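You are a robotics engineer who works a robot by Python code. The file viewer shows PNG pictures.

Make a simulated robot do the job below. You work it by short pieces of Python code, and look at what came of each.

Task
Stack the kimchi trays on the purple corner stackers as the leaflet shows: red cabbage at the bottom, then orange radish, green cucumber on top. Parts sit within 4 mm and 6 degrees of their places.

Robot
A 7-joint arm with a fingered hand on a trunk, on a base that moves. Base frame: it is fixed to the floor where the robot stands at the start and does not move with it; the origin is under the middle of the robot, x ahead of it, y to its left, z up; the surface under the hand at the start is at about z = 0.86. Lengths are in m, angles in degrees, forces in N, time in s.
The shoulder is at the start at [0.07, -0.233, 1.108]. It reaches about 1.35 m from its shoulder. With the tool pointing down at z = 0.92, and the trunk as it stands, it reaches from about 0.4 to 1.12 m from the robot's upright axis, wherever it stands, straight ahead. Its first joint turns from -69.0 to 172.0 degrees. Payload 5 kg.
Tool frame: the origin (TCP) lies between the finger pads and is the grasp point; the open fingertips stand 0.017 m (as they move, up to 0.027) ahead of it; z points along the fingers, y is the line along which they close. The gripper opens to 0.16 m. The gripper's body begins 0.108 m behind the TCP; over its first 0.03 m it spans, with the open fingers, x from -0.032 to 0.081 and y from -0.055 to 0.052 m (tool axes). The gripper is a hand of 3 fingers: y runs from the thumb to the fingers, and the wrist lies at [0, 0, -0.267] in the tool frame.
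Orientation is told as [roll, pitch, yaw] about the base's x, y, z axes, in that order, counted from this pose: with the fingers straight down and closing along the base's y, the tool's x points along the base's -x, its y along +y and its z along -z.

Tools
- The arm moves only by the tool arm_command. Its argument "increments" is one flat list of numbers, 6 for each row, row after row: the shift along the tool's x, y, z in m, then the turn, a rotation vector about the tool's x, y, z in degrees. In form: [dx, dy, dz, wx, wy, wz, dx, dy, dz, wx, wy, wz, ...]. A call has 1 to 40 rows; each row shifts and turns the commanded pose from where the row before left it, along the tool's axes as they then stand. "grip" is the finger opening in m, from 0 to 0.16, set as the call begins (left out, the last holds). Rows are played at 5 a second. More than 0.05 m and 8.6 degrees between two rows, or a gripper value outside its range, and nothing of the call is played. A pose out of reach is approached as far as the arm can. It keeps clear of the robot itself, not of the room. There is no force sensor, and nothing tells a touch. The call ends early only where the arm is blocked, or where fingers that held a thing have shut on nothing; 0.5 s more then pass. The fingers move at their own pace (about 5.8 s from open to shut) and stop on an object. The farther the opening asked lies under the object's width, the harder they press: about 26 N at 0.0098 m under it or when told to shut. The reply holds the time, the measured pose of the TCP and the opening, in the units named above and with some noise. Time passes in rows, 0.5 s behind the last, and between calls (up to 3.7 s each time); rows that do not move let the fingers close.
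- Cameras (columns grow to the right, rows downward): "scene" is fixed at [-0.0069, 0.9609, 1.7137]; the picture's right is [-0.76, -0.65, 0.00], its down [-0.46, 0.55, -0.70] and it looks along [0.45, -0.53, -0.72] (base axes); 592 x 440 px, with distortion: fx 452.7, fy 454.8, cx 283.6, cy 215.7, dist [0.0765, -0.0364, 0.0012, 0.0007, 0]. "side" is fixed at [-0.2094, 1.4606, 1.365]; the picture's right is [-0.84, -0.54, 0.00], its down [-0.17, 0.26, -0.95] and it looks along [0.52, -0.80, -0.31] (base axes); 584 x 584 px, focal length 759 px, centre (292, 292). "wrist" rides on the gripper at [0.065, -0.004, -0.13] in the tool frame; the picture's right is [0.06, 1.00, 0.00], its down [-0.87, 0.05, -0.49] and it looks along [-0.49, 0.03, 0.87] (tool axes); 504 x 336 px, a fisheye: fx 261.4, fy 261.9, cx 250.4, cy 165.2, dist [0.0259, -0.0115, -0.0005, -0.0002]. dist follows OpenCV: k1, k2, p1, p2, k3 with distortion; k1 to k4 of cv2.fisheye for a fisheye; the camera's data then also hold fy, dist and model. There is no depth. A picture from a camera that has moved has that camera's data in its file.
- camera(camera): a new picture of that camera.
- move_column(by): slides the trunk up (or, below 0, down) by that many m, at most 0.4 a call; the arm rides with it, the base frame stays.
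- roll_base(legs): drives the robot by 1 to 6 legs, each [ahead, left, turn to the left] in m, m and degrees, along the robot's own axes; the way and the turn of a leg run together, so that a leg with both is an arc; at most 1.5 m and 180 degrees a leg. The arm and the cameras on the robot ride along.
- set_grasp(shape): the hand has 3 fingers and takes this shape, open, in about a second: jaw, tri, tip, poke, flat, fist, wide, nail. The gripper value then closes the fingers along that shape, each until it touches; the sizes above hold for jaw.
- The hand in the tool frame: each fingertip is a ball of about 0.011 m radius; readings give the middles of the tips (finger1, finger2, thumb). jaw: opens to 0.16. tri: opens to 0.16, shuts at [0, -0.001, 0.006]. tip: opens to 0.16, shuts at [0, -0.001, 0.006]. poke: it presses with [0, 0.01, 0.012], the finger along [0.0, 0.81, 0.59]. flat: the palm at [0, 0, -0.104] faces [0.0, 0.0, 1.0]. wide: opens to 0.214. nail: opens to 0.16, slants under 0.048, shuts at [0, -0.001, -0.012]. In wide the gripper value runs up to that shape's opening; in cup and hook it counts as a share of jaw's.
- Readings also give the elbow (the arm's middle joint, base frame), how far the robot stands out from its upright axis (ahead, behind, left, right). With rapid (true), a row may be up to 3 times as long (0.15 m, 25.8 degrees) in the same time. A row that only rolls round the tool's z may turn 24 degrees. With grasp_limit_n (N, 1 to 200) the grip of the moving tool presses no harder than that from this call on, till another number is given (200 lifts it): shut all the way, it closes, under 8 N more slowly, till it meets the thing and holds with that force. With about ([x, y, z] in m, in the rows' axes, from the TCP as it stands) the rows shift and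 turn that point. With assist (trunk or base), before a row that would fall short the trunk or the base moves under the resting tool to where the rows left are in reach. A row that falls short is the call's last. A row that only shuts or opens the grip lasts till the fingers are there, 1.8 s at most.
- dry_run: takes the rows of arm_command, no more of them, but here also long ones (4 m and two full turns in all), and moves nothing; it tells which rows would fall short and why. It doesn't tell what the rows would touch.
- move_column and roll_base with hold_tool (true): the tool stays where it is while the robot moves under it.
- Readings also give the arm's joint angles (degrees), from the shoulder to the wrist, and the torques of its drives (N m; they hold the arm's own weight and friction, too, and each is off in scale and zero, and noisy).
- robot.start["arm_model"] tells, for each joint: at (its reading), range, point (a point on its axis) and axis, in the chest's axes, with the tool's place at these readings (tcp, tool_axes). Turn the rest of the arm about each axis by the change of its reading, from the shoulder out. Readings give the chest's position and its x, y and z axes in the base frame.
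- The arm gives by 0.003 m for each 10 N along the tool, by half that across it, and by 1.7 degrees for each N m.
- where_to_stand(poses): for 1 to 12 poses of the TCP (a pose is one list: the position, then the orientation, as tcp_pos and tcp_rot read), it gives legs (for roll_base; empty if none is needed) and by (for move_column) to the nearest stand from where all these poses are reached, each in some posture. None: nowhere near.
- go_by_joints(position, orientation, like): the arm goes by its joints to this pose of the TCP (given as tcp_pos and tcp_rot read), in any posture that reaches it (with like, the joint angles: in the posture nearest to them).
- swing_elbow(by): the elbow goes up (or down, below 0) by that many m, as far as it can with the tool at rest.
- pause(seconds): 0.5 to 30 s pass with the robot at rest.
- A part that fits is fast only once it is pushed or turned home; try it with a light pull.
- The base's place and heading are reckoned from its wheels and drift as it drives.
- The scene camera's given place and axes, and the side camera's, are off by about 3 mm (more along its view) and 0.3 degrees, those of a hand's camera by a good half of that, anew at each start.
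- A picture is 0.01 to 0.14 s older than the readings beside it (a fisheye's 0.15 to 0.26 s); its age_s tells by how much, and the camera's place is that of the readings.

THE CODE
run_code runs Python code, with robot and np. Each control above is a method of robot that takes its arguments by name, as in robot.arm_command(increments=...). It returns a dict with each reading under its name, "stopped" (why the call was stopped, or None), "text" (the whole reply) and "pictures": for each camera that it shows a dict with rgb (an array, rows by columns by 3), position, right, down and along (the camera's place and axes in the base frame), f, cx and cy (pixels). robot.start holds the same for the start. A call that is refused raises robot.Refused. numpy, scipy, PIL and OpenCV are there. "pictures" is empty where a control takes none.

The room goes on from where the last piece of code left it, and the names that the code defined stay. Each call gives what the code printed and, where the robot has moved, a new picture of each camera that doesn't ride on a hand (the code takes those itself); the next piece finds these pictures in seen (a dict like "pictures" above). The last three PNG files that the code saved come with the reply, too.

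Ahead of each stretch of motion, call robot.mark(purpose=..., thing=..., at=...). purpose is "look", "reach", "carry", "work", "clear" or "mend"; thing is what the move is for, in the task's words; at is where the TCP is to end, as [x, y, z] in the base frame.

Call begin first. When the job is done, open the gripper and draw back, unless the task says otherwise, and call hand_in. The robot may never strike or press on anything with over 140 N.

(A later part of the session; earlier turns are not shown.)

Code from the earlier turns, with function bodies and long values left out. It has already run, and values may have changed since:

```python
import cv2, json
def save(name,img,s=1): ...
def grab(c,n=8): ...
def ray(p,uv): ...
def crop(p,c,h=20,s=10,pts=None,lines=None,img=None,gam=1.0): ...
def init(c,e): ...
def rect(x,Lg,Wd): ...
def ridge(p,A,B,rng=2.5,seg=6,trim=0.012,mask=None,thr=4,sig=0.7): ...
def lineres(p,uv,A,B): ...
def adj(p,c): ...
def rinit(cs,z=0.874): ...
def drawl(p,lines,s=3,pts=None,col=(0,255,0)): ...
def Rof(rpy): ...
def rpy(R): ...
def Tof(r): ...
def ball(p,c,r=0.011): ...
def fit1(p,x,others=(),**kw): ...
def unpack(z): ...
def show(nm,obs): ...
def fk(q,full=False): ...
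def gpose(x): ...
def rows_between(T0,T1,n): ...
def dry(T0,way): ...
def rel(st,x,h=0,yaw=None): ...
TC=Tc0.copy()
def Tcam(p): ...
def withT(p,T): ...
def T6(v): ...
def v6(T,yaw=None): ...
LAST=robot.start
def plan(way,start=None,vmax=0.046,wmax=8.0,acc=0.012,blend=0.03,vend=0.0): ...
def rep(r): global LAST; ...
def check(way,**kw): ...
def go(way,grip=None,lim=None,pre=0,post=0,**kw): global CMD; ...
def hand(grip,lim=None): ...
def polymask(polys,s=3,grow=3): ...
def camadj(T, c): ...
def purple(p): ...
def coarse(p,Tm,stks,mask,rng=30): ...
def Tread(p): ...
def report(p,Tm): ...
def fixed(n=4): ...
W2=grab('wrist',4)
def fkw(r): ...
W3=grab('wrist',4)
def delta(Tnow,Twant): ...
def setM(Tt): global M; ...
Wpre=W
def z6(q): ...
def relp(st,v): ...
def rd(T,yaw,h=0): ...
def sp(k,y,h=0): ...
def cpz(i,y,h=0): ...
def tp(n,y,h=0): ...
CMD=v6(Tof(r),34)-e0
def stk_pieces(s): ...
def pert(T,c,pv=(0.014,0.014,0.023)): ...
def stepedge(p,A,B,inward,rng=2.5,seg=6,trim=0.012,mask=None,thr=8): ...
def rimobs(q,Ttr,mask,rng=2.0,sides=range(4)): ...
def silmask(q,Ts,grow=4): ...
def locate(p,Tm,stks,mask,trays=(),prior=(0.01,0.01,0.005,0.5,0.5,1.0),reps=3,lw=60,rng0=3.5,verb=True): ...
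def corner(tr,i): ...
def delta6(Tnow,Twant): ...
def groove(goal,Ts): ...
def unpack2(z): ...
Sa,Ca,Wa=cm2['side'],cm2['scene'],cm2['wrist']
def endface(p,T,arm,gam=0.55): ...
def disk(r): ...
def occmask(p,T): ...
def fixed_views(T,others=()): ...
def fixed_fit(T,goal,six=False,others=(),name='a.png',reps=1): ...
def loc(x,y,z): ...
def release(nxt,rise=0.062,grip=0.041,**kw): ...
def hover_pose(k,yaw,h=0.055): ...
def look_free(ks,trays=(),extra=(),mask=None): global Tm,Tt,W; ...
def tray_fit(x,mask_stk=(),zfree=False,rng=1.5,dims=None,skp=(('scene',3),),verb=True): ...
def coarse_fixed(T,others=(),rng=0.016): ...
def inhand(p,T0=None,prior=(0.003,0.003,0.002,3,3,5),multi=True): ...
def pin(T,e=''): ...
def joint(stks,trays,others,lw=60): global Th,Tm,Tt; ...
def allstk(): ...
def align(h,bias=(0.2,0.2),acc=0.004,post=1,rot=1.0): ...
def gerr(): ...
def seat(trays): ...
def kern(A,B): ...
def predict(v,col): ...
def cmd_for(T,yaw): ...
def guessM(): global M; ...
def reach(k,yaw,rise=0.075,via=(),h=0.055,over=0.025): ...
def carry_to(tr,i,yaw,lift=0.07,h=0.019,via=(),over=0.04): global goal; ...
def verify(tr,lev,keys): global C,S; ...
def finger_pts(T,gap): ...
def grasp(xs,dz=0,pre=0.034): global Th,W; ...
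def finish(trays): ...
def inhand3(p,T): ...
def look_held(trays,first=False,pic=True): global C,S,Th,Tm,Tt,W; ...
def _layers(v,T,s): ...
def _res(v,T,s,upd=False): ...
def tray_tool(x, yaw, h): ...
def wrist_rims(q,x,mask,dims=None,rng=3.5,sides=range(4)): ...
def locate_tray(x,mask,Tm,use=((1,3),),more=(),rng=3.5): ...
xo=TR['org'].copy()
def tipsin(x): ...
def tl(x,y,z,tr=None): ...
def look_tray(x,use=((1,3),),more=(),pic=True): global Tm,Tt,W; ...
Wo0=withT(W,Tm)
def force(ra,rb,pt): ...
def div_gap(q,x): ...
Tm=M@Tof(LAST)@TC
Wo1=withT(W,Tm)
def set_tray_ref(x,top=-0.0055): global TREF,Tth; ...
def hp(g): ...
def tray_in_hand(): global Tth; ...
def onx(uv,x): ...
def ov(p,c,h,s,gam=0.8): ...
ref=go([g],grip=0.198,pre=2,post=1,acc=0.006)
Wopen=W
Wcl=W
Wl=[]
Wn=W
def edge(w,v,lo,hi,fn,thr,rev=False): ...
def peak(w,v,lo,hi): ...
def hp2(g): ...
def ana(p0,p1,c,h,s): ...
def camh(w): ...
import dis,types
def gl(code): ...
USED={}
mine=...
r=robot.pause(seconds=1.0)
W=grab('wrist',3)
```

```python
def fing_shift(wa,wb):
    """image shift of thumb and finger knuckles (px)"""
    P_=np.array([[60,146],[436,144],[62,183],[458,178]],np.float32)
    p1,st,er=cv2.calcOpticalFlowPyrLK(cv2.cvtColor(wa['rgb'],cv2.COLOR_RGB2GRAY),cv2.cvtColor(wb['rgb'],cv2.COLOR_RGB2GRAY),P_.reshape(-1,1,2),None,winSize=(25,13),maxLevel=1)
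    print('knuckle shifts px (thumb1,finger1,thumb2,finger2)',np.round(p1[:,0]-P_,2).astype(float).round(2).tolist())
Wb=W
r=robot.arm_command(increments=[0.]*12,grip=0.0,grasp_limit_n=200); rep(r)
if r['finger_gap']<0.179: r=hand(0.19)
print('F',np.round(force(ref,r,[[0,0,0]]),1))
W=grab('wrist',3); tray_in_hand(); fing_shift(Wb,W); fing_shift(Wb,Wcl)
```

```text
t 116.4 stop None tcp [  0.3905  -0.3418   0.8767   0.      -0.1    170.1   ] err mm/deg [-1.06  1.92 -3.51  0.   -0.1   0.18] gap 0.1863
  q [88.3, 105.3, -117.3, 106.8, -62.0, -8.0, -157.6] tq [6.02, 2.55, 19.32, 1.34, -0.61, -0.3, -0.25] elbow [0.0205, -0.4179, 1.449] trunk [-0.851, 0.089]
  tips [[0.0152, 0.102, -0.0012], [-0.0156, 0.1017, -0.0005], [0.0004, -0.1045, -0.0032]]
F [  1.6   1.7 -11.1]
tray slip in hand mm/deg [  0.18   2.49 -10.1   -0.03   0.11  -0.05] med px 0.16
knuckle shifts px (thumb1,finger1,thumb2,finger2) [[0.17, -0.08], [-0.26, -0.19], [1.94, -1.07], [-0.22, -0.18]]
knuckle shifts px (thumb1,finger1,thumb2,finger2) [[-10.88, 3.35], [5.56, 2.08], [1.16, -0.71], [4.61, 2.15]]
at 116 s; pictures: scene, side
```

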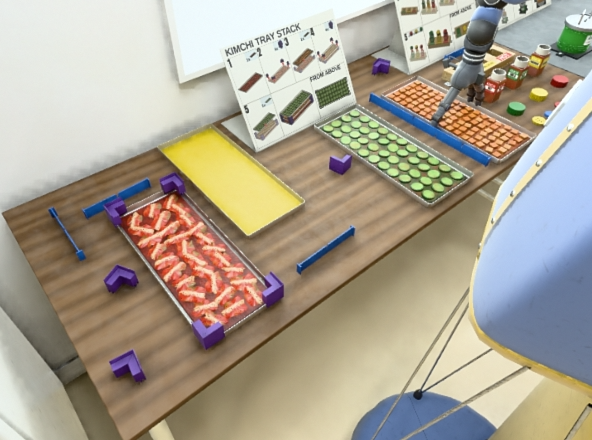

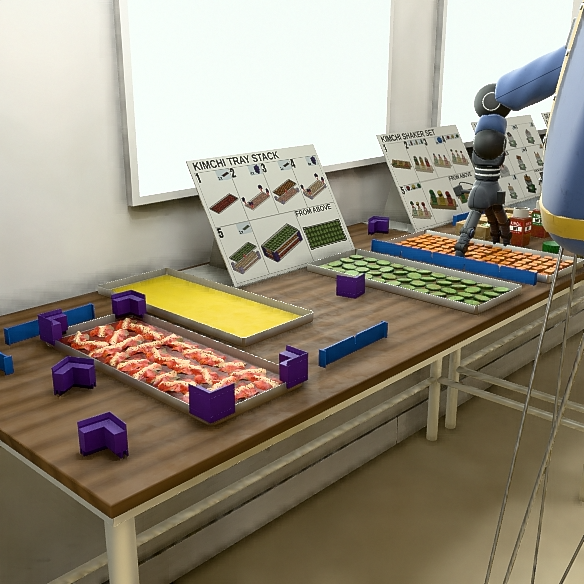

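```python
def ana(p0,p1,c,h,s):
    a=cv2.cvtColor(crop(p0,c,h,s),cv2.COLOR_RGB2GRAY).astype(float); b=cv2.cvtColor(crop(p1,c,h,s),cv2.COLOR_RGB2GRAY).astype(float); b*=a.mean()/b.mean(); return np.clip(np.dstack([a,b,b]),0,255).astype(np.uint8)
save('a.png',np.vstack([np.hstack([ana(w0,W,(70,175),55,6),ana(w0,W,(435,175),55,6)]) for w0 in (Wcl,Wb)]))
def ecc(wa,wb,c,hw):
    a=cv2.cvtColor(wa['rgb'],cv2.COLOR_RGB2GRAY).astype(np.float32); b=cv2.cvtColor(wb['rgb'],cv2.COLOR_RGB2GRAY).astype(np.float32)
    t=a[c[1]-hw[1]:c[1]+hw[1]+1,c[0]-hw[0]:c[0]+hw[0]+1]; R_=14; s=b[c[1]-hw[1]-R_:c[1]+hw[1]+R_+1,c[0]-hw[0]-R_:c[0]+hw[0]+R_+1]
    m=cv2.matchTemplate(s,t,cv2.TM_CCOEFF_NORMED); j,i=np.unravel_index(m.argmax(),m.shape); Wm=np.array([[1,0,i],[0,1,j]],np.float32)
    try: cc,Wm=cv2.findTransformECC(t,s,Wm,cv2.MOTION_TRANSLATION,(3,50,1e-5),None,1)
    except cv2.error: cc=0
    return [round(float(Wm[0,2]-R_),2),round(float(Wm[1,2]-R_),2)]
WK=W
def knuck(w): return {n:ecc(WK,w,c,hw) for n,c,hw in (('t_dist',(62,146),(12,6)),('t_mid',(62,182),(20,12)),('f_dist',(436,143),(12,6)),('f_mid',(456,178),(14,9)))}
for nm,w in (('open',Wopen),('closed',Wcl),('s2',Wl[1]),('s3',Wl[2]),('s4',Wl[3]),('s5',Wn),('115.9',Wb)): print(nm,knuck(w))
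```

```text
open {'t_dist': [-11.24, 3.41], 't_mid': [-9.53, 3.08], 'f_dist': [12.14, 4.78], 'f_mid': [10.24, 4.93]}
closed {'t_dist': [-1.77, 0.51], 't_mid': [-0.41, 0.08], 'f_dist': [5.72, 2.22], 'f_mid': [4.77, 2.25]}
s2 {'t_dist': [-1.64, 0.46], 't_mid': [-0.33, 0.08], 'f_dist': [5.66, 2.19], 'f_mid': [4.77, 2.24]}
s3 {'t_dist': [-1.6, 0.46], 't_mid': [-0.29, 0.08], 'f_dist': [5.0, 1.9], 'f_mid': [4.33, 2.01]}
s4 {'t_dist': [-1.26, 0.4], 't_mid': [-0.11, 0.02], 'f_dist': [4.1, 1.53], 'f_mid': [3.62, 1.66]}
s5 {'t_dist': [-0.96, 0.27], 't_mid': [-0.01, -0.02], 'f_dist': [0.09, 0.07], 'f_mid': [0.37, 0.17]}
115.9 {'t_dist': [-0.01, -0.02], 't_mid': [-0.0, 0.0], 'f_dist': [-0.01, -0.0], 'f_mid': [-0.01, -0.02]}
at 116 s; pictures: a.png
```

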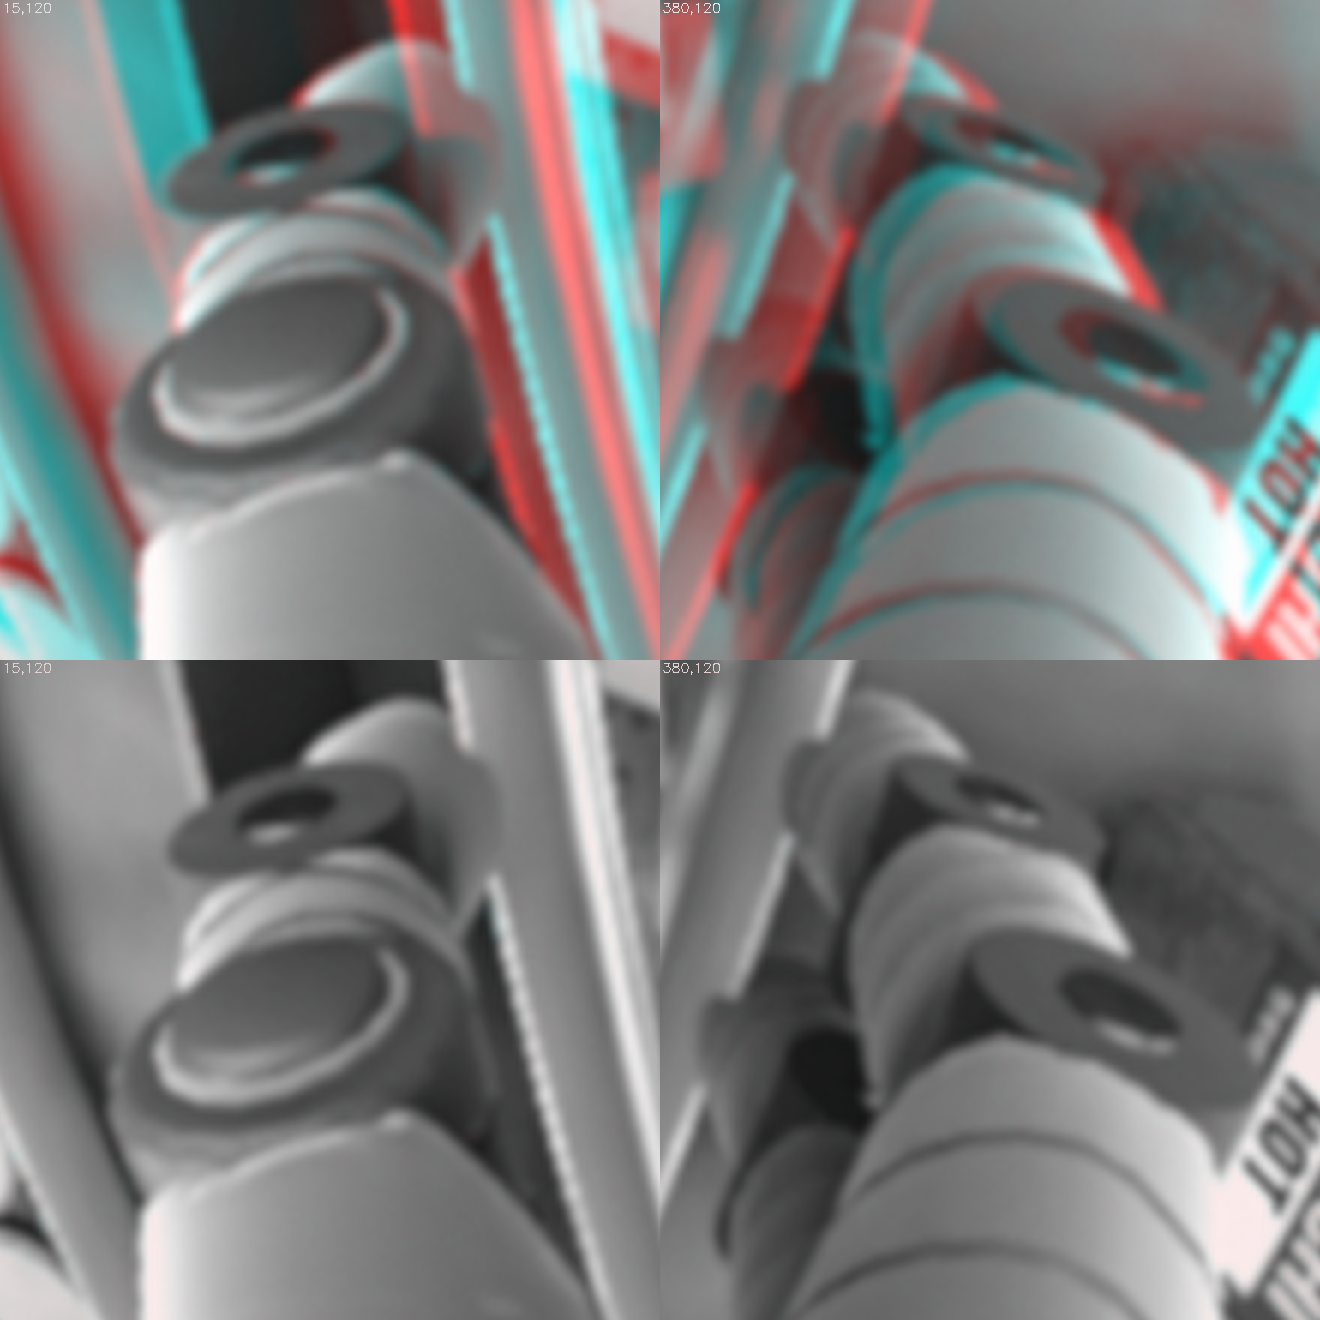

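```python
robot.mark(purpose='mend',thing='orange radish tray',at=CMD[:3].tolist())
r=robot.set_grasp(shape='jaw'); print(r['text'][:300]); rep(r)
r=robot.pause(seconds=0.5); rep(r)
print('F',np.round(force(ref,r,[[0,0,0]]),1))
W=grab('wrist',3); Wj=W; tray_in_hand(); print(knuck(W))
save('a.png',W['rgb'],3)
```

```text
clock: 117.3
tcp_pos: [0.3906, -0.342, 0.8815]
tcp_rot: [-0.1, 0.0, 170.1]
finger_gap: 0.1599
shape: jaw
fingertips: [[0.0148, 0.103, -0.0002], [-0.0152, 0.1028, 0.0015], [-0.0007, -0.1048, -0.0024]]
joint angles: [88.4, 105.4, -117.0, 106.8, -62.2, -7.8, -157.6]
joint torques: [2.9, 1.3, 15.82, 0.1
t 117.3 stop None tcp [  0.3906  -0.342    0.8815  -0.1      0.     170.1   ] err mm/deg [-0.96  1.72  1.29 -0.1   0.    0.18] gap 0.1599
  q [88.4, 105.4, -117.0, 106.8, -62.2, -7.8, -157.6] tq [2.9, 1.3, 15.82, 0.16, -0.57, -0.1, -0.19] elbow [0.0211, -0.4184, 1.4468] trunk [-0.851, 0.089]
  tips [[0.0148, 0.103, -0.0002], [-0.0152, 0.1028, 0.0015], [-0.0007, -0.1048, -0.0024]]
t 117.8 stop None tcp [  0.3898  -0.3417   0.8827   0.       0.     170.1   ] err mm/deg [-1.76  2.02  2.49  0.    0.    0.18] gap 0.1599
  q [88.4, 105.5, -116.9, 106.8, -62.4, -7.9, -157.7] tq [3.13, 1.43, 15.0, 1.24, -0.17, 0.19, -0.22] elbow [0.0217, -0.4178, 1.4479] trunk [-0.851, 0.089]
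  tips [[0.0159, 0.1009, 0.0019], [-0.0153, 0.1014, 0.0012], [0.0008, -0.1051, -0.001]]
F [ 0.8 -0.2  1.4]
tray slip in hand mm/deg [  0.16   2.56 -10.79  -2.88   6.69   0.29] med px 2.8
{'t_dist': [8.76, -2.25], 't_mid': [9.07, -2.68], 'f_dist': [-7.4, -3.0], 'f_mid': [-10.9, -4.61]}
at 118 s; pictures: scene, side, a.png
```

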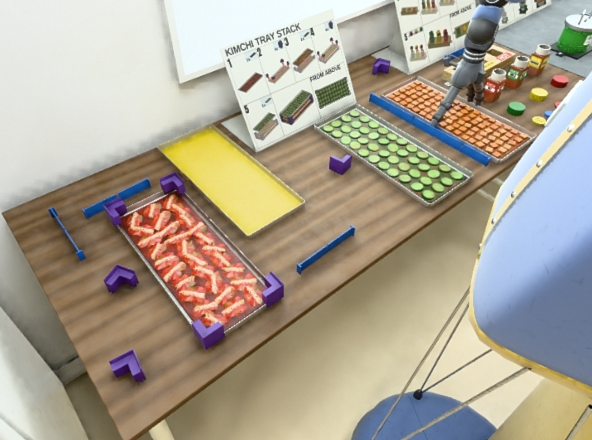

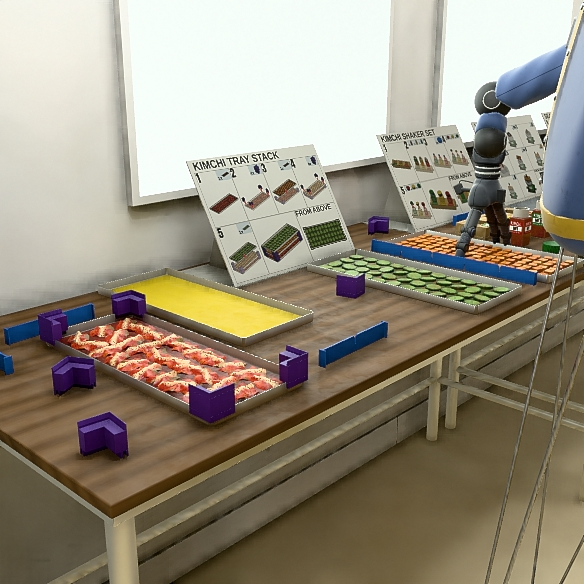

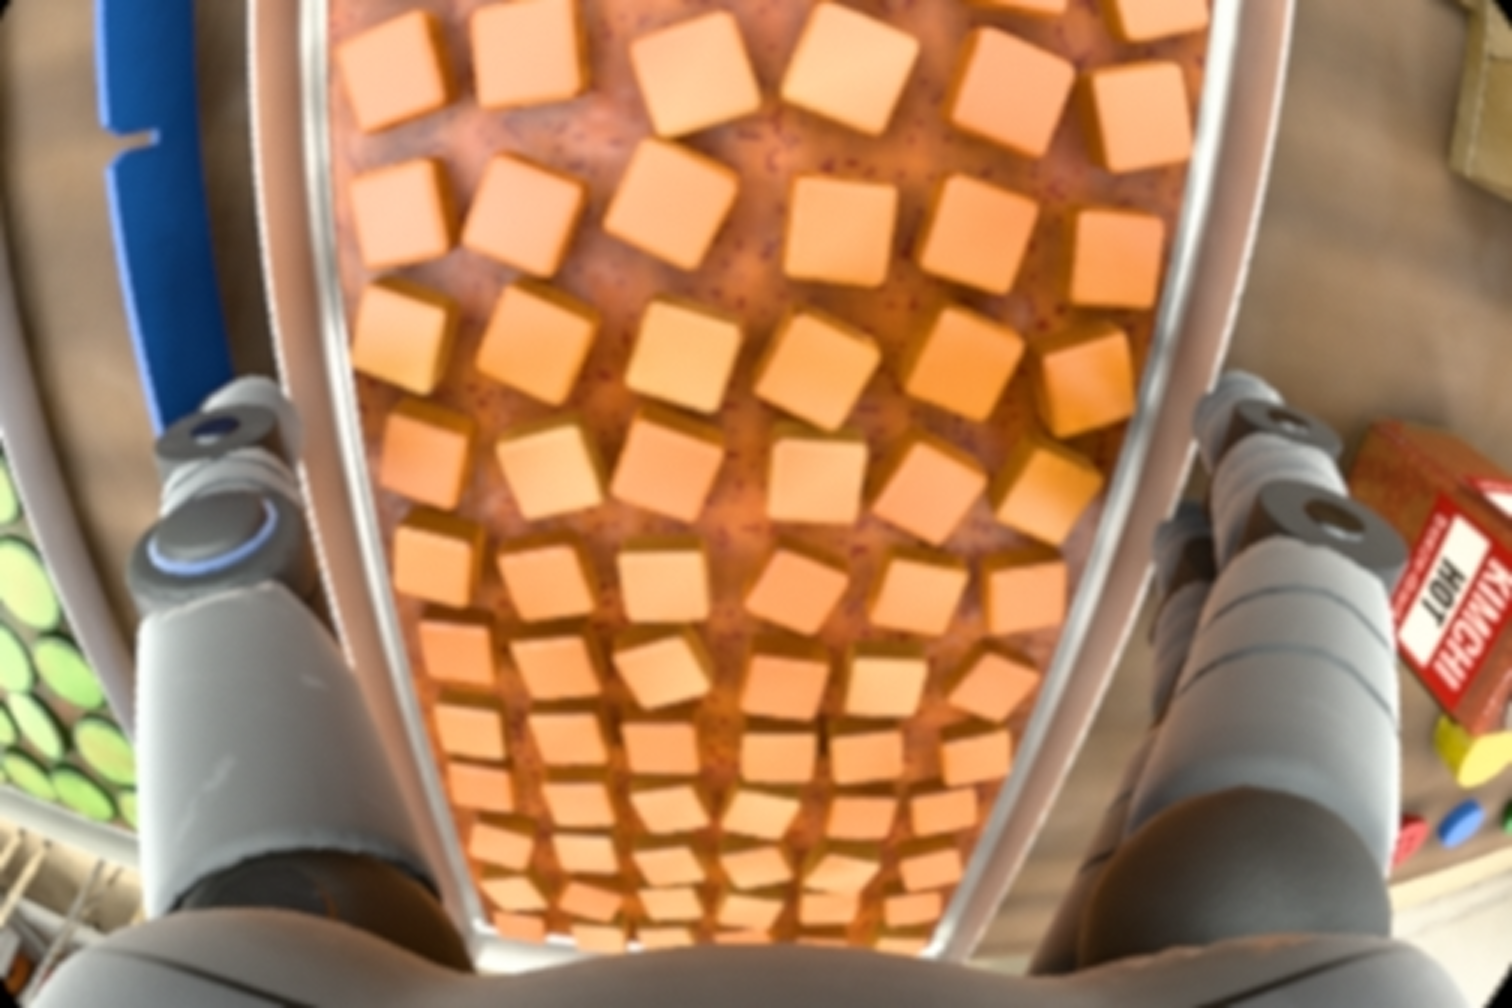

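```python
WS={'start':robot.start['pictures'].get('wrist'),'Wa':Wa,'W2':W2,'W3':W3,'Wpre':Wpre,'Wo0':Wo0,'Wo1':Wo1,'Wopen':Wopen,'WK':WK,'Wj':Wj}
print({k_:(None if v_ is None else (v_['rgb'].shape,v_.get('clock'))) for k_,v_ in WS.items()}); print(robot.start['fingertips'])
ims=[]
for k_,v_ in WS.items():
    if v_ is None: continue
    im_=cv2.resize(v_['rgb'][90:230],None,fx=2,fy=2,interpolation=cv2.INTER_CUBIC); cv2.putText(im_,k_,(480,20),0,0.7,(255,255,0),2); ims.append(im_)
save('a.png',np.vstack(ims[:5])); save('b.png',np.vstack(ims[5:]))
save('c.png',np.hstack([crop(Wj,(80,155),40,9),crop(Wj,(420,160),40,9)]))
```

```text
{'start': ((336, 504, 3), None), 'Wa': ((336, 504, 3), None), 'W2': ((336, 504, 3), None), 'W3': ((336, 504, 3), None), 'Wpre': ((336, 504, 3), None), 'Wo0': ((336, 504, 3), None), 'Wo1': ((336, 504, 3), None), 'Wopen': ((336, 504, 3), None), 'WK': ((336, 504, 3), None), 'Wj': ((336, 504, 3), None)}
[[0.0152, 0.0896, 0.0062], [-0.0149, 0.0897, 0.0067], [0.0004, -0.0913, 0.0052]]
at 118 s; pictures: a.png, b.png, c.png
```

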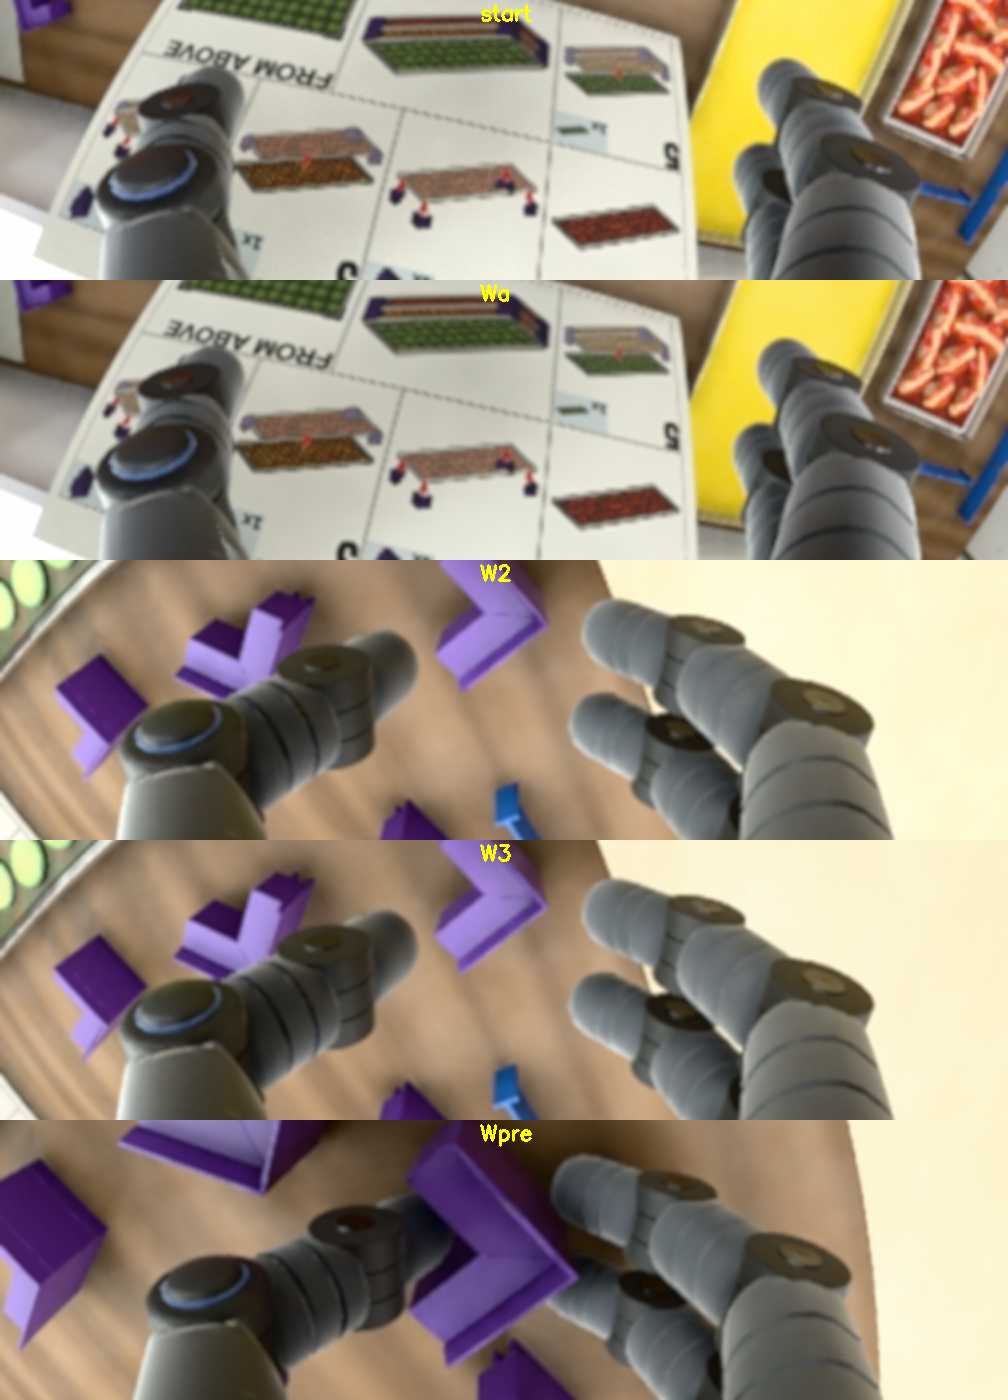

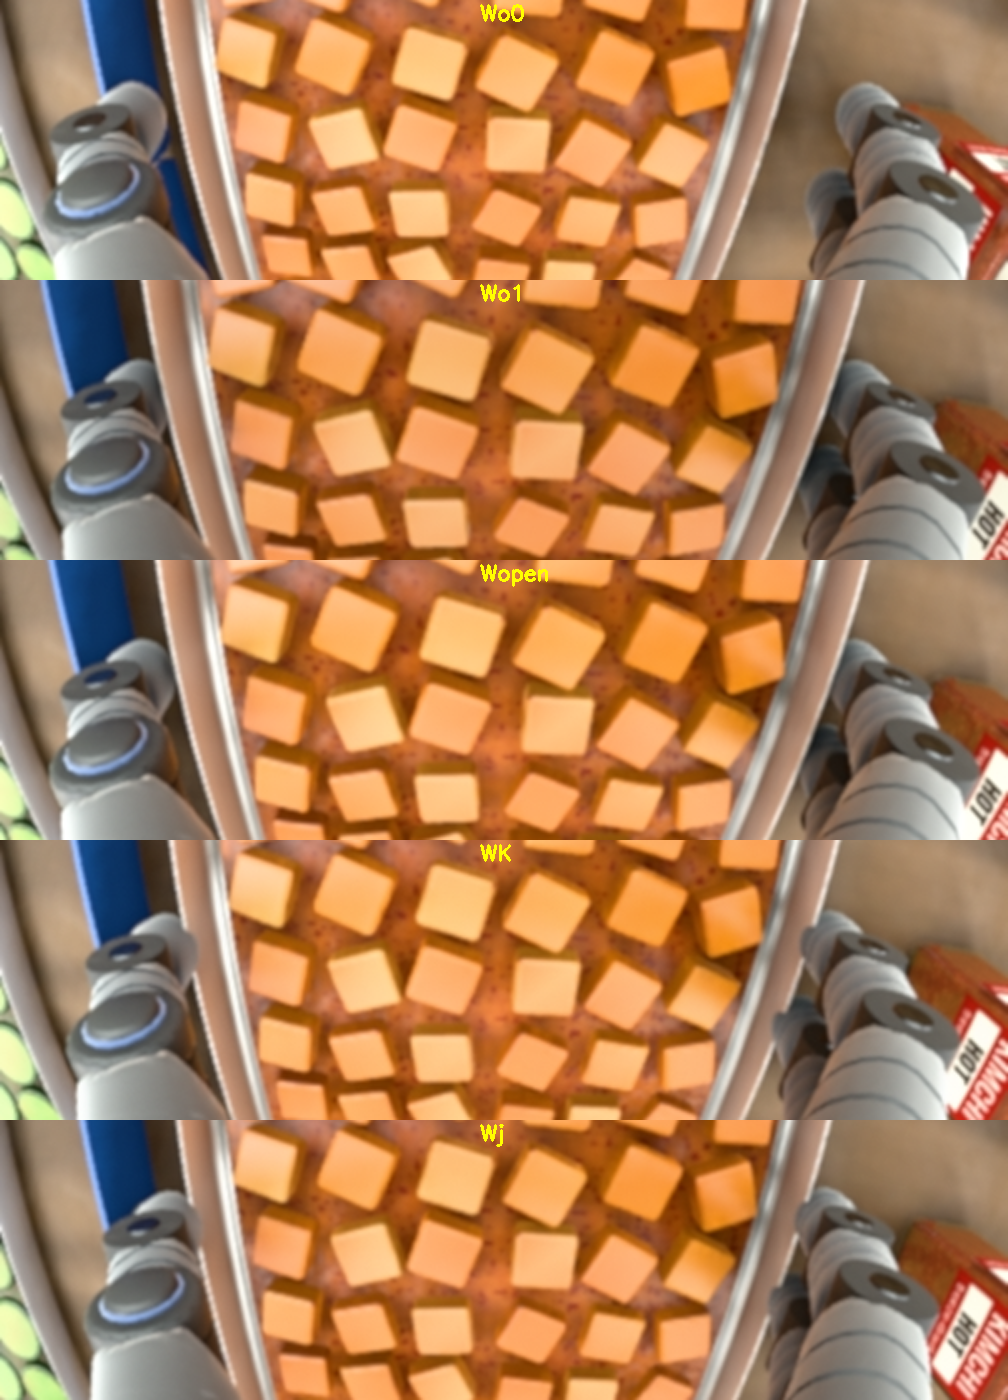

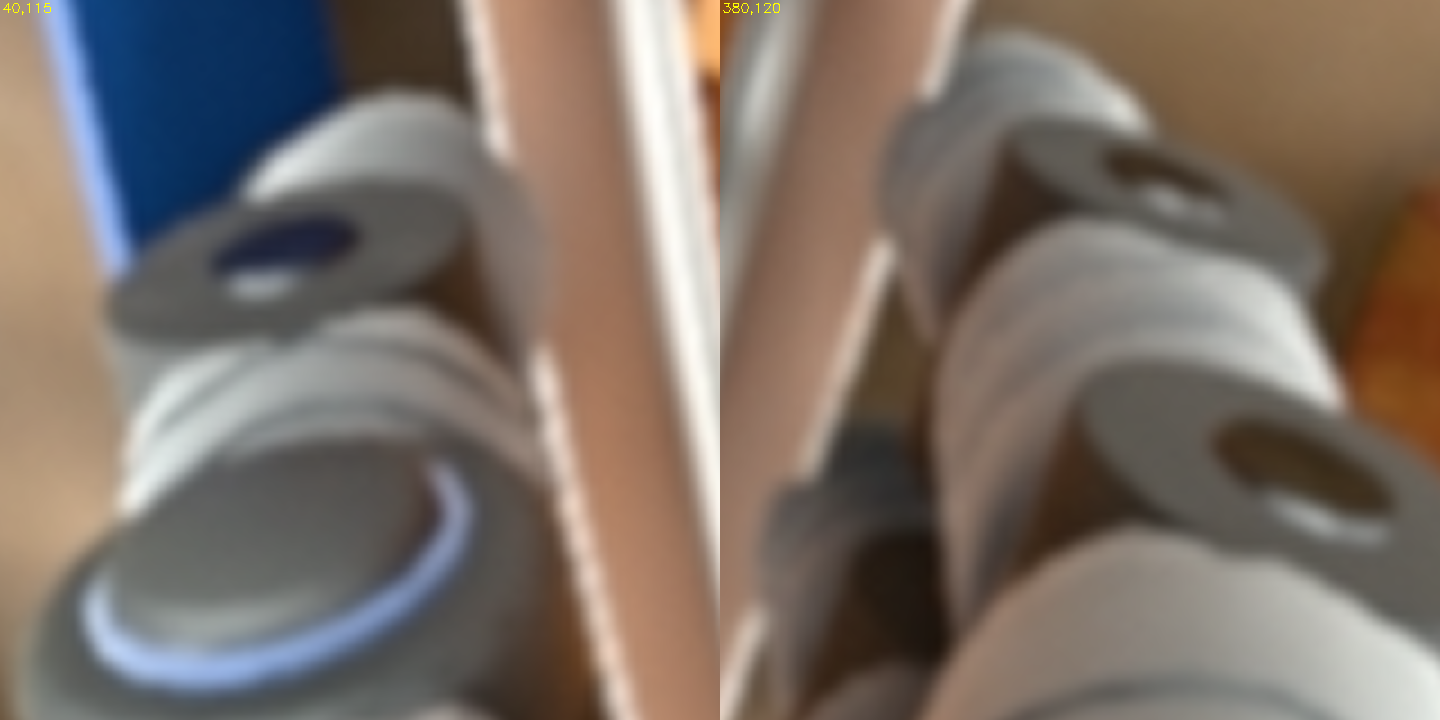

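```python
q=withT(W,TC)
OBS={'jaw160':((178,101),(152,178),(827,93),(868,162),(89.6,6.2),(-91.3,5.2)),
'jaw50':((325,105),(182,172),(705,70),(820,146),(36,6),(-37,5)),
'wide205':((91,122),(98,195),(905,121),(936,194),(112.9,-7.6),(-114.7,-10.7)),
'wide198':((99,120),(106,192),(897,119),(932,190),(109.3,-6.5),(-111.4,-7.9)),
'held':((123,113),(124,187),(872,109),(908,179),(102,-1.2),(-104.5,-3.2)),
'jawforced':((141,108),(142,183),(857,103),(888,171),(100.9,1.9),(-105.1,-1))}
U_=lambda p:((p[0]+0.5)/2-0.5,(p[1]+0.5)/2-0.5+90)
for xs_ in ((0.012,0.016,0.026,0.028),(0.014,0.018,0.0275,0.030)):
  print(xs_)
  for k_,o_ in OBS.items():
    s_=k_.ljust(10)
    for nm,a_,b_,t_,xa,xb,sg in (('T',o_[0],o_[1],o_[5],xs_[0],xs_[1],-1),('F',o_[2],o_[3],o_[4],xs_[2],xs_[3],1)):
        A_=onx(U_(a_),xa)[1:]*1e3*[sg,1]; B_=onx(U_(b_),xb)[1:]*1e3*[sg,1]; T_=np.array(t_)*[sg,1]
        an=lambda v:np.degrees(np.arctan2(v[0],v[1]))
        s_+=' | %s mid(%.0f,%.0f) dist(%.0f,%.0f) L2 %.1f a2 %.0f L3 %.1f a3 %.0f'%(nm,*B_,*A_,np.linalg.norm(A_-B_),an(A_-B_),np.linalg.norm(T_-A_),an(T_-A_))
    print(s_)
```

```text
(0.012, 0.016, 0.026, 0.028)
jaw160     | T mid(68,-60) dist(89,-17) L2 47.7 a2 26 L3 22.7 a3 7 | F mid(69,-60) dist(86,-19) L2 44.5 a2 22 L3 25.3 a3 8
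jaw50      | T mid(62,-57) dist(45,-17) L2 44.3 a2 -23 L3 23.0 a3 -20 | F mid(60,-55) dist(51,-12) L2 43.8 a2 -12 L3 23.6 a3 -40
wide205    | T mid(77,-68) dist(110,-32) L2 49.0 a2 43 L3 21.4 a3 12 | F mid(80,-71) dist(106,-32) L2 46.3 a2 33 L3 25.6 a3 16
wide198    | T mid(76,-66) dist(108,-30) L2 48.6 a2 42 L3 22.6 a3 8 | F mid(80,-70) dist(103,-32) L2 44.3 a2 31 L3 25.8 a3 14
held       | T mid(73,-64) dist(103,-26) L2 48.8 a2 38 L3 22.6 a3 5 | F mid(76,-66) dist(97,-27) L2 44.5 a2 28 L3 25.9 a3 11
jawforced  | T mid(69,-62) dist(98,-22) L2 49.5 a2 36 L3 22.4 a3 17 | F mid(73,-63) dist(94,-24) L2 44.9 a2 28 L3 26.5 a3 16
(0.014, 0.018, 0.0275, 0.03)
jaw160     | T mid(65,-63) dist(86,-22) L2 46.2 a2 26 L3 27.3 a3 12 | F mid(66,-64) dist(83,-23) L2 44.3 a2 23 L3 30.0 a3 13
jaw50      | T mid(60,-60) dist(43,-21) L2 42.9 a2 -23 L3 26.6 a3 -14 | F mid(57,-59) dist(49,-16) L2 43.1 a2 -10 L3 26.0 a3 -31
wide205    | T mid(74,-70) dist(106,-35) L2 47.5 a2 43 L3 26.0 a3 19 | F mid(76,-74) dist(102,-36) L2 46.1 a2 34 L3 30.4 a3 22
wide198    | T mid(73,-69) dist(104,-34) L2 47.1 a2 42 L3 27.1 a3 15 | F mid(76,-73) dist(99,-35) L2 44.1 a2 31 L3 30.5 a3 20
held       | T mid(70,-67) dist(99,-30) L2 47.3 a2 38 L3 27.0 a3 12 | F mid(72,-69) dist(93,-31) L2 44.3 a2 29 L3 30.5 a3 16
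jawforced  | T mid(67,-65) dist(95,-26) L2 48.0 a2 36 L3 27.3 a3 22 | F mid(69,-67) dist(90,-28) L2 44.7 a2 29 L3 31.4 a3 20
at 118 s; pictures: none, as the robot has not moved
```

```python
g=CMD.copy(); g[2]=0.8662
robot.mark(purpose='mend',thing='orange radish tray',at=g[:3].tolist())
r=robot.set_grasp(shape='wide'); rep(r)
ref=go([g],grip=0.198,pre=2,post=1,acc=0.006)
xo=xo+np.r_[tl(0,1.3,0)[:3],0]
X=look_tray(xo,pic=False); div_gap(withT(W,Tm),xo)
set_tray_ref(xo); Wopen=W; print(knuck(W))
RAMP=[]
for L_ in (3,6,10,15,20,26,200):
    r=robot.arm_command(increments=[0.]*12,grip=0.0,grasp_limit_n=L_); LAST=r
    W=grab('wrist',2); kk=knuck(W); RAMP.append((L_,W,r))
    print(L_,r['clock'],r['finger_gap'],r['fingertips'],'span px %.2f %.2f'%(kk['f_dist'][0]-kk['t_dist'][0],kk['f_mid'][0]-kk['t_mid'][0]),{a_:b_[0] for a_,b_ in kk.items()},'F',np.round(force(ref,r,[[0,0,0]]),1)); tray_in_hand()
    if r['finger_gap']<0.179: hand(0.195); break
save('a.png',np.hstack([np.vstack([crop(w,(78,150),22,5),crop(w,(420,150),22,5)]) for L_,w,r_ in RAMP]))
```

```text
t 118.7 stop None tcp [  0.3903  -0.3425   0.8805   0.      -0.1    170.1   ] err mm/deg [-1.26  1.22  0.29  0.   -0.1   0.18] gap 0.2117
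  q [88.3, 105.4, -117.0, 106.8, -62.3, -7.9, -157.6] tq [4.86, 0.75, 17.19, 2.45, -0.31, 0.1, -0.23] elbow [0.0206, -0.4189, 1.4454] trunk [-0.851, 0.089]
  tips [[0.0151, 0.118, -0.0114], [-0.0143, 0.118, -0.0108], [0.0005, -0.1179, -0.0137]]
6 rows t 120.8 stop None tcp [  0.3887  -0.3424   0.8681   0.      -0.1    170.1   ] err mm/deg [-2.86  1.32  1.9   0.   -0.1   0.18] gap 0.1965
  q [87.5, 104.6, -118.3, 106.0, -60.2, -7.9, -157.8] tq [4.98, 2.68, 16.2, 1.09, -0.01, -0.06, -0.35] elbow [0.0264, -0.4178, 1.4481] trunk [-0.851, 0.089]
  tips [[0.0148, 0.1091, -0.0061], [-0.0151, 0.1091, -0.0056], [0.0, -0.1111, -0.0083]]
rims [(1, 40, -0.01), (3, 3, -0.0)]
map - tcp reading [  6.51 -15.9   -9.32   0.    -0.04  -0.37]
tips in tray frame (z over its bottom) mm [[11.8, -110.3, 16.2], [-18.1, -110.4, 15.7], [-4.3, 109.8, 18.4]]
divider top outer edge, y in tray frame mm [134.9 135.5 135.5 135.5]
250 points
{'t_dist': [-11.25, 3.34], 't_mid': [-8.0, 2.54], 'f_dist': [12.27, 4.72], 'f_mid': [10.1, 4.86]}
3 122.0 0.1907 [[0.0152, 0.105, -0.0032], [-0.0154, 0.1045, -0.0028], [-0.0002, -0.1082, -0.0057]] span px 10.41 6.45 {'t_dist': -5.99, 't_mid': -3.59, 'f_dist': 4.42, 'f_mid': 2.86} F [0.1 1.1 2. ]
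tray slip in hand mm/deg [ 0.01 -1.05 -1.23 -0.06  0.08 -0.04] med px 0.07
6 122.6 0.1902 [[0.0152, 0.105, -0.0032], [-0.0147, 0.1052, -0.0016], [-0.0002, -0.1082, -0.0057]] span px 10.37 7.22 {'t_dist': -6.61, 't_mid': -4.64, 'f_dist': 3.76, 'f_mid': 2.58} F [-0.   0.5  1.9]
tray slip in hand mm/deg [-0.02 -0.82 -0.99  0.05  0.09 -0.04] med px 0.09
10 123.4 0.1893 [[0.0144, 0.1036, -0.0024], [-0.0147, 0.1043, -0.0016], [0.0, -0.1068, -0.0045]] span px 7.95 4.88 {'t_dist': -4.18, 't_mid': -1.67, 'f_dist': 3.77, 'f_mid': 3.21} F [-0.3  1.8  3.7]
tray slip in hand mm/deg [-0.02 -0.93 -1.64 -0.21  0.1  -0.04] med px 0.08
15 123.9 0.1898 [[0.0151, 0.1038, -0.0022], [-0.0147, 0.1043, -0.0016], [0.0, -0.1068, -0.0045]] span px 7.67 4.18 {'t_dist': -4.48, 't_mid': -2.11, 'f_dist': 3.19, 'f_mid': 2.07} F [-0.3  1.1  2.5]
tray slip in hand mm/deg [-0.04 -1.01 -1.58 -0.11  0.1  -0.04] med px 0.08
20 124.5 0.1898 [[0.0151, 0.1038, -0.0022], [-0.0147, 0.1043, -0.0016], [0.0, -0.1068, -0.0045]] span px 7.85 5.76 {'t_dist': -4.38, 't_mid': -2.84, 'f_dist': 3.47, 'f_mid': 2.92} F [-0.8  1.8  4. ]
tray slip in hand mm/deg [-0.05 -1.03 -1.46 -0.17  0.11 -0.03] med px 0.08
26 125.0 0.1906 [[0.015, 0.1028, -0.0021], [-0.0147, 0.1043, -0.0016], [-0.0001, -0.1062, -0.0049]] span px 7.30 5.25 {'t_dist': -4.18, 't_mid': -2.63, 'f_dist': 3.12, 'f_mid': 2.62} F [-0.5  2.5  5.2]
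tray slip in hand mm/deg [-0.04 -1.08 -1.65 -0.12  0.09 -0.03] med px 0.08
200 125.5 0.1896 [[0.015, 0.1028, -0.0021], [-0.0147, 0.1025, -0.0021], [-0.0001, -0.1066, -0.0058]] span px 6.42 4.51 {'t_dist': -3.75, 't_mid': -2.76, 'f_dist': 2.67, 'f_mid': 1.75} F [-0.9  1.8  3.2]
tray slip in hand mm/deg [-0.06 -1.02 -1.82 -0.12  0.11 -0.04] med px 0.08
at 126 s; pictures: scene, side, a.png
```

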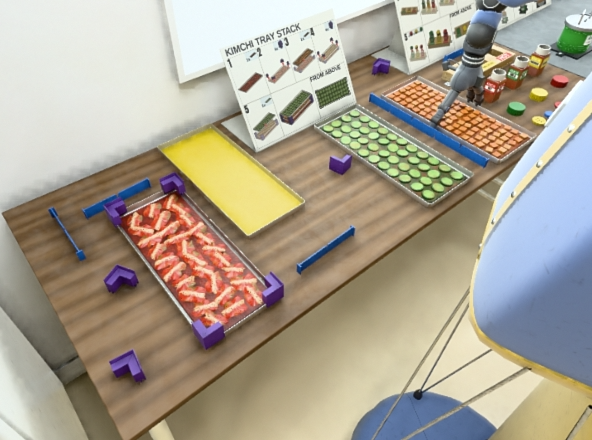

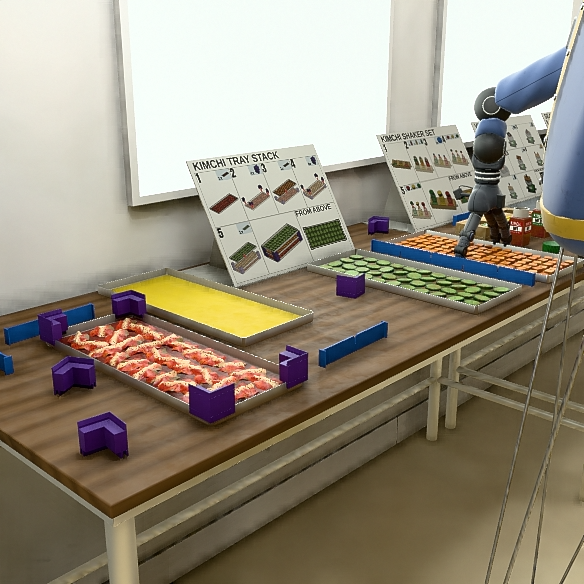

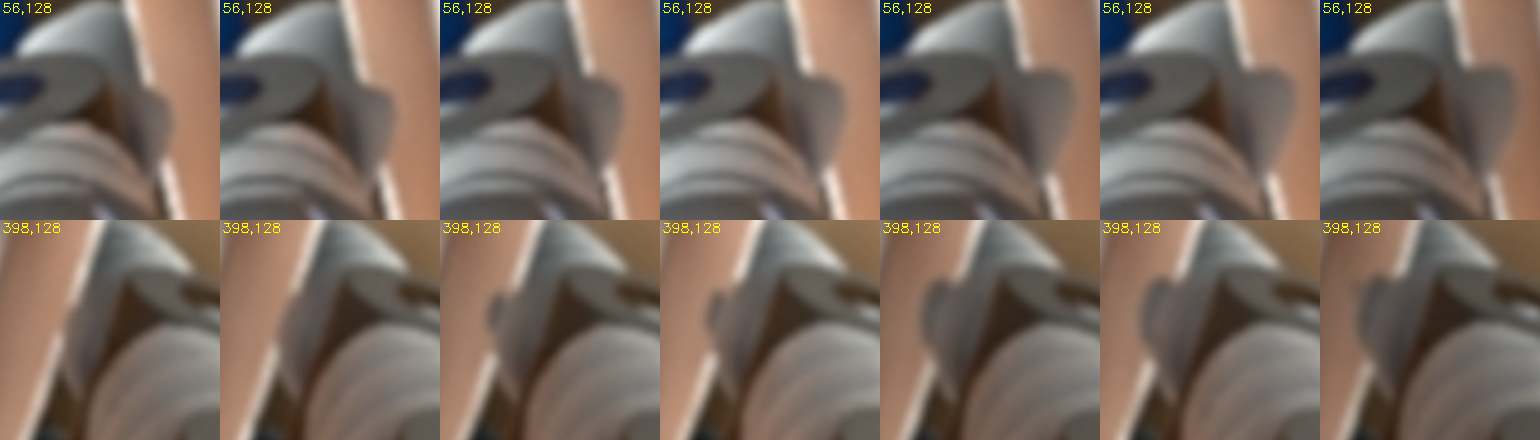

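```python
g=CMD+tl(0,-15,1.0)
robot.mark(purpose='mend',thing='orange radish tray',at=g[:3].tolist())
r=go([g],acc=0.004,post=1); print('F',np.round(force(ref,r,[[0,0,0]]),1))
W=grab('wrist',3); tray_in_hand(); print(knuck(W)); Wsh=W
S,C=fixed(); xn=tray_fit(xo+np.r_[tl(0,-13,0)[:3],0],allstk()); print(xo,xn)
save('a.png',W['rgb'],2)
```

```text
5 rows t 126.6 stop None tcp [  0.3898  -0.3547   0.8701  -0.1      0.1    170.2   ] err mm/deg [ 1.    3.77  2.9  -0.1   0.1   0.28] gap 0.1893
  q [88.5, 105.3, -118.5, 104.9, -60.6, -7.3, -159.6] tq [3.42, 3.76, 16.1, -2.51, -0.64, -1.03, -0.35] elbow [0.0243, -0.4147, 1.4427] trunk [-0.851, 0.089]
  tips [[0.015, 0.1028, -0.0021], [-0.0147, 0.1025, -0.0021], [-0.0001, -0.1066, -0.0058]]
F [ 1.   4.2 -0.3]
tray slip in hand mm/deg [-0.06 -0.44 -2.01 -0.06  0.16 -0.03] med px 0.08
{'t_dist': [-4.43, 1.28], 't_mid': [-2.44, 0.79], 'f_dist': [1.72, 0.53], 'f_mid': [1.06, 0.49]}
tray change mm/deg [ 1.16  1.31 -0.    0.32] [('si', 0, 6, 0.14), ('si', 1, 24, 0.1), ('si', 2, 4, 0.14), ('si', 3, 25, -0.01), ('sc', 0, 6, -0.0), ('sc', 1, 20, 0.0), ('sc', 2, 6, -0.04)]
[  0.399   -0.3577   0.8682 -10.6018] [  0.3978  -0.3692   0.8682 -10.283 ]
at 127 s; pictures: scene, side, a.png
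```

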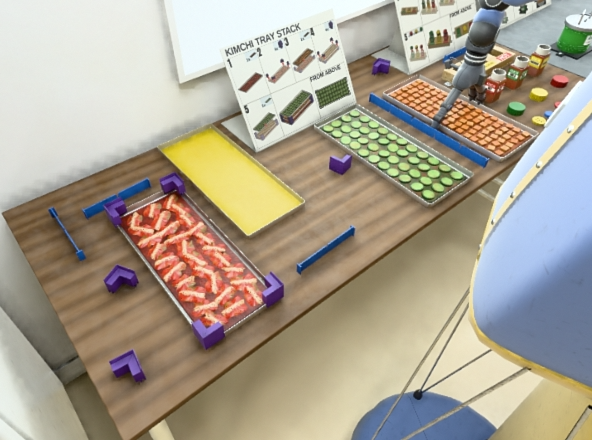

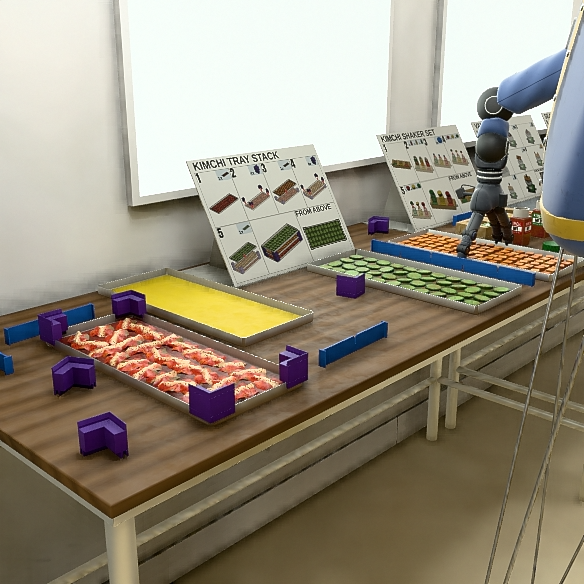

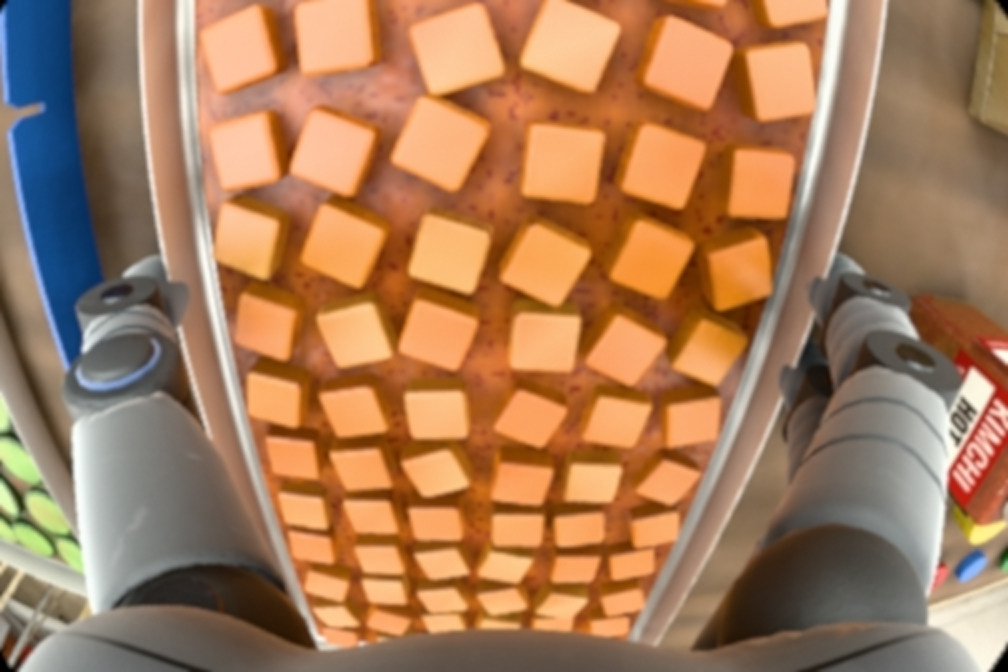

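```python
xo=xn.copy()
X=look_tray(xo,pic=False); set_tray_ref(xo); Tm_pre=Tm.copy(); r_pre=LAST
r=robot.set_grasp(shape='fist'); rep(r); print('F',np.round(force(ref,r,[[0,0,0]]),1))
if abs(r['fingertips'][0][1]-r['fingertips'][2][1])<0.19:
    go([CMD+[0,0,0.035,0,0,0]],acc=0.02)
else:
    r=robot.pause(seconds=0.5); rep(r); print('F',np.round(force(ref,r,[[0,0,0]]),1))
W=grab('wrist',3); Wf=W; save('a.png',W['rgb'],3)
S,C=fixed(); save('b.png',np.hstack([crop(S,(480,240),45,9),crop(C,(458,105),45,9)]))
```

```text
rims [(1, 40, -0.0), (3, 26, -0.0)]
map - tcp reading [  6.4  -16.67 -11.24   0.     0.    -0.07]
tips in tray frame (z over its bottom) mm [[14.5, -105.1, 12.1], [-15.2, -105.0, 12.1], [-2.1, 104.2, 16.2]]
250 points
t 127.8 stop the arm was blocked; the commanded pose is now the measured one tcp [  0.39    -0.3645   0.8945  -6.4      0.3    169.7   ] err mm/deg [ 1.2  -6.03 27.3  -6.4   0.3  -0.22] gap 0.0002
  q [89.1, 107.9, -115.3, 102.6, -62.2, 0.5, -163.5] tq [4.55, 1.24, 13.05, -1.47, 4.14, 3.82, -1.6] elbow [-0.0046, -0.4154, 1.4484] trunk [-0.852, 0.088]
  tips [[0.0151, 0.0343, 0.0198], [-0.015, 0.0343, 0.0194], [0.0006, 0.028, 0.0014]]
F [-10.1 -14.4  18.1]
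t 128.8 stop stopped in row 1: the held thing left the tool; the commanded pose is now the measured one tcp [  0.3897  -0.3639   0.8956  -2.7      0.2    169.9   ] err mm/deg [ 0.9  -5.43 -6.6  -2.7   0.2  -0.02] gap 0.0002
  q [88.4, 107.4, -114.8, 104.5, -63.1, -3.9, -161.3] tq [4.57, -0.62, 17.25, 2.24, 1.15, 0.8, -0.29] elbow [0.0036, -0.4142, 1.4471] trunk [-0.85, 0.09]
  tips [[0.0144, 0.0325, 0.02], [-0.0156, 0.0331, 0.0204], [0.0001, 0.0248, 0.0028]]
clock: 128.8
tcp_pos: [0.3897, -0.3639, 0.8956]
tcp_rot: [-2.7, 0.2, 169.9]
finger_gap: 0.0002
shape: flat
fingertips: [[0.0144, 0.0325, 0.02], [-0.0156, 0.0331, 0.0204], [0.0001, 0.0248, 0.0028]]
joint angles: [88.4, 107.4, -114.8, 104.5, -63.1, -3.9, -161.3]
joint torques: [4.57, -0.62, 17.25, 2.24, 1.15, 0.8, -0.29]
elbow: [0.0036, -0.4142, 1.4471]
joints allow a turn about the tool's z of: [340.0, -10.0]
trunk travel left (down, up): [-0.85, 0.09]
robot x, y, heading: [-0.1068, 0.3578, 13.1]
stands out: [0.409, 0.28, 0.28, 0.894]
chest position: [-0.1052, 0.3484, 1.4591]
chest axes: [[0.9744, 0.2247, -0.0006], [-0.2247, 0.9744, 0.007], [0.0022, -0.0067, 1.0]]
stopped in row 1: the held thing left the tool; the commanded pose is now the measured one
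Traceback (most recent call last):
  File "code85", line 5, in <module>
    go([CMD+[0,0,0.035,0,0,0]],acc=0.02)
    ~~^^^^^^^^^^^^^^^^^^^^^^^^^^^^^^^^^^
  File "code14", line 52, in go
    if r['stopped']: rep(r); print(r['text']); raise RuntimeError('stopped')
                                               ^^^^^^^^^^^^^^^^^^^^^^^^^^^^^
RuntimeError: stopped
at 129 s; pictures: scene, side
```

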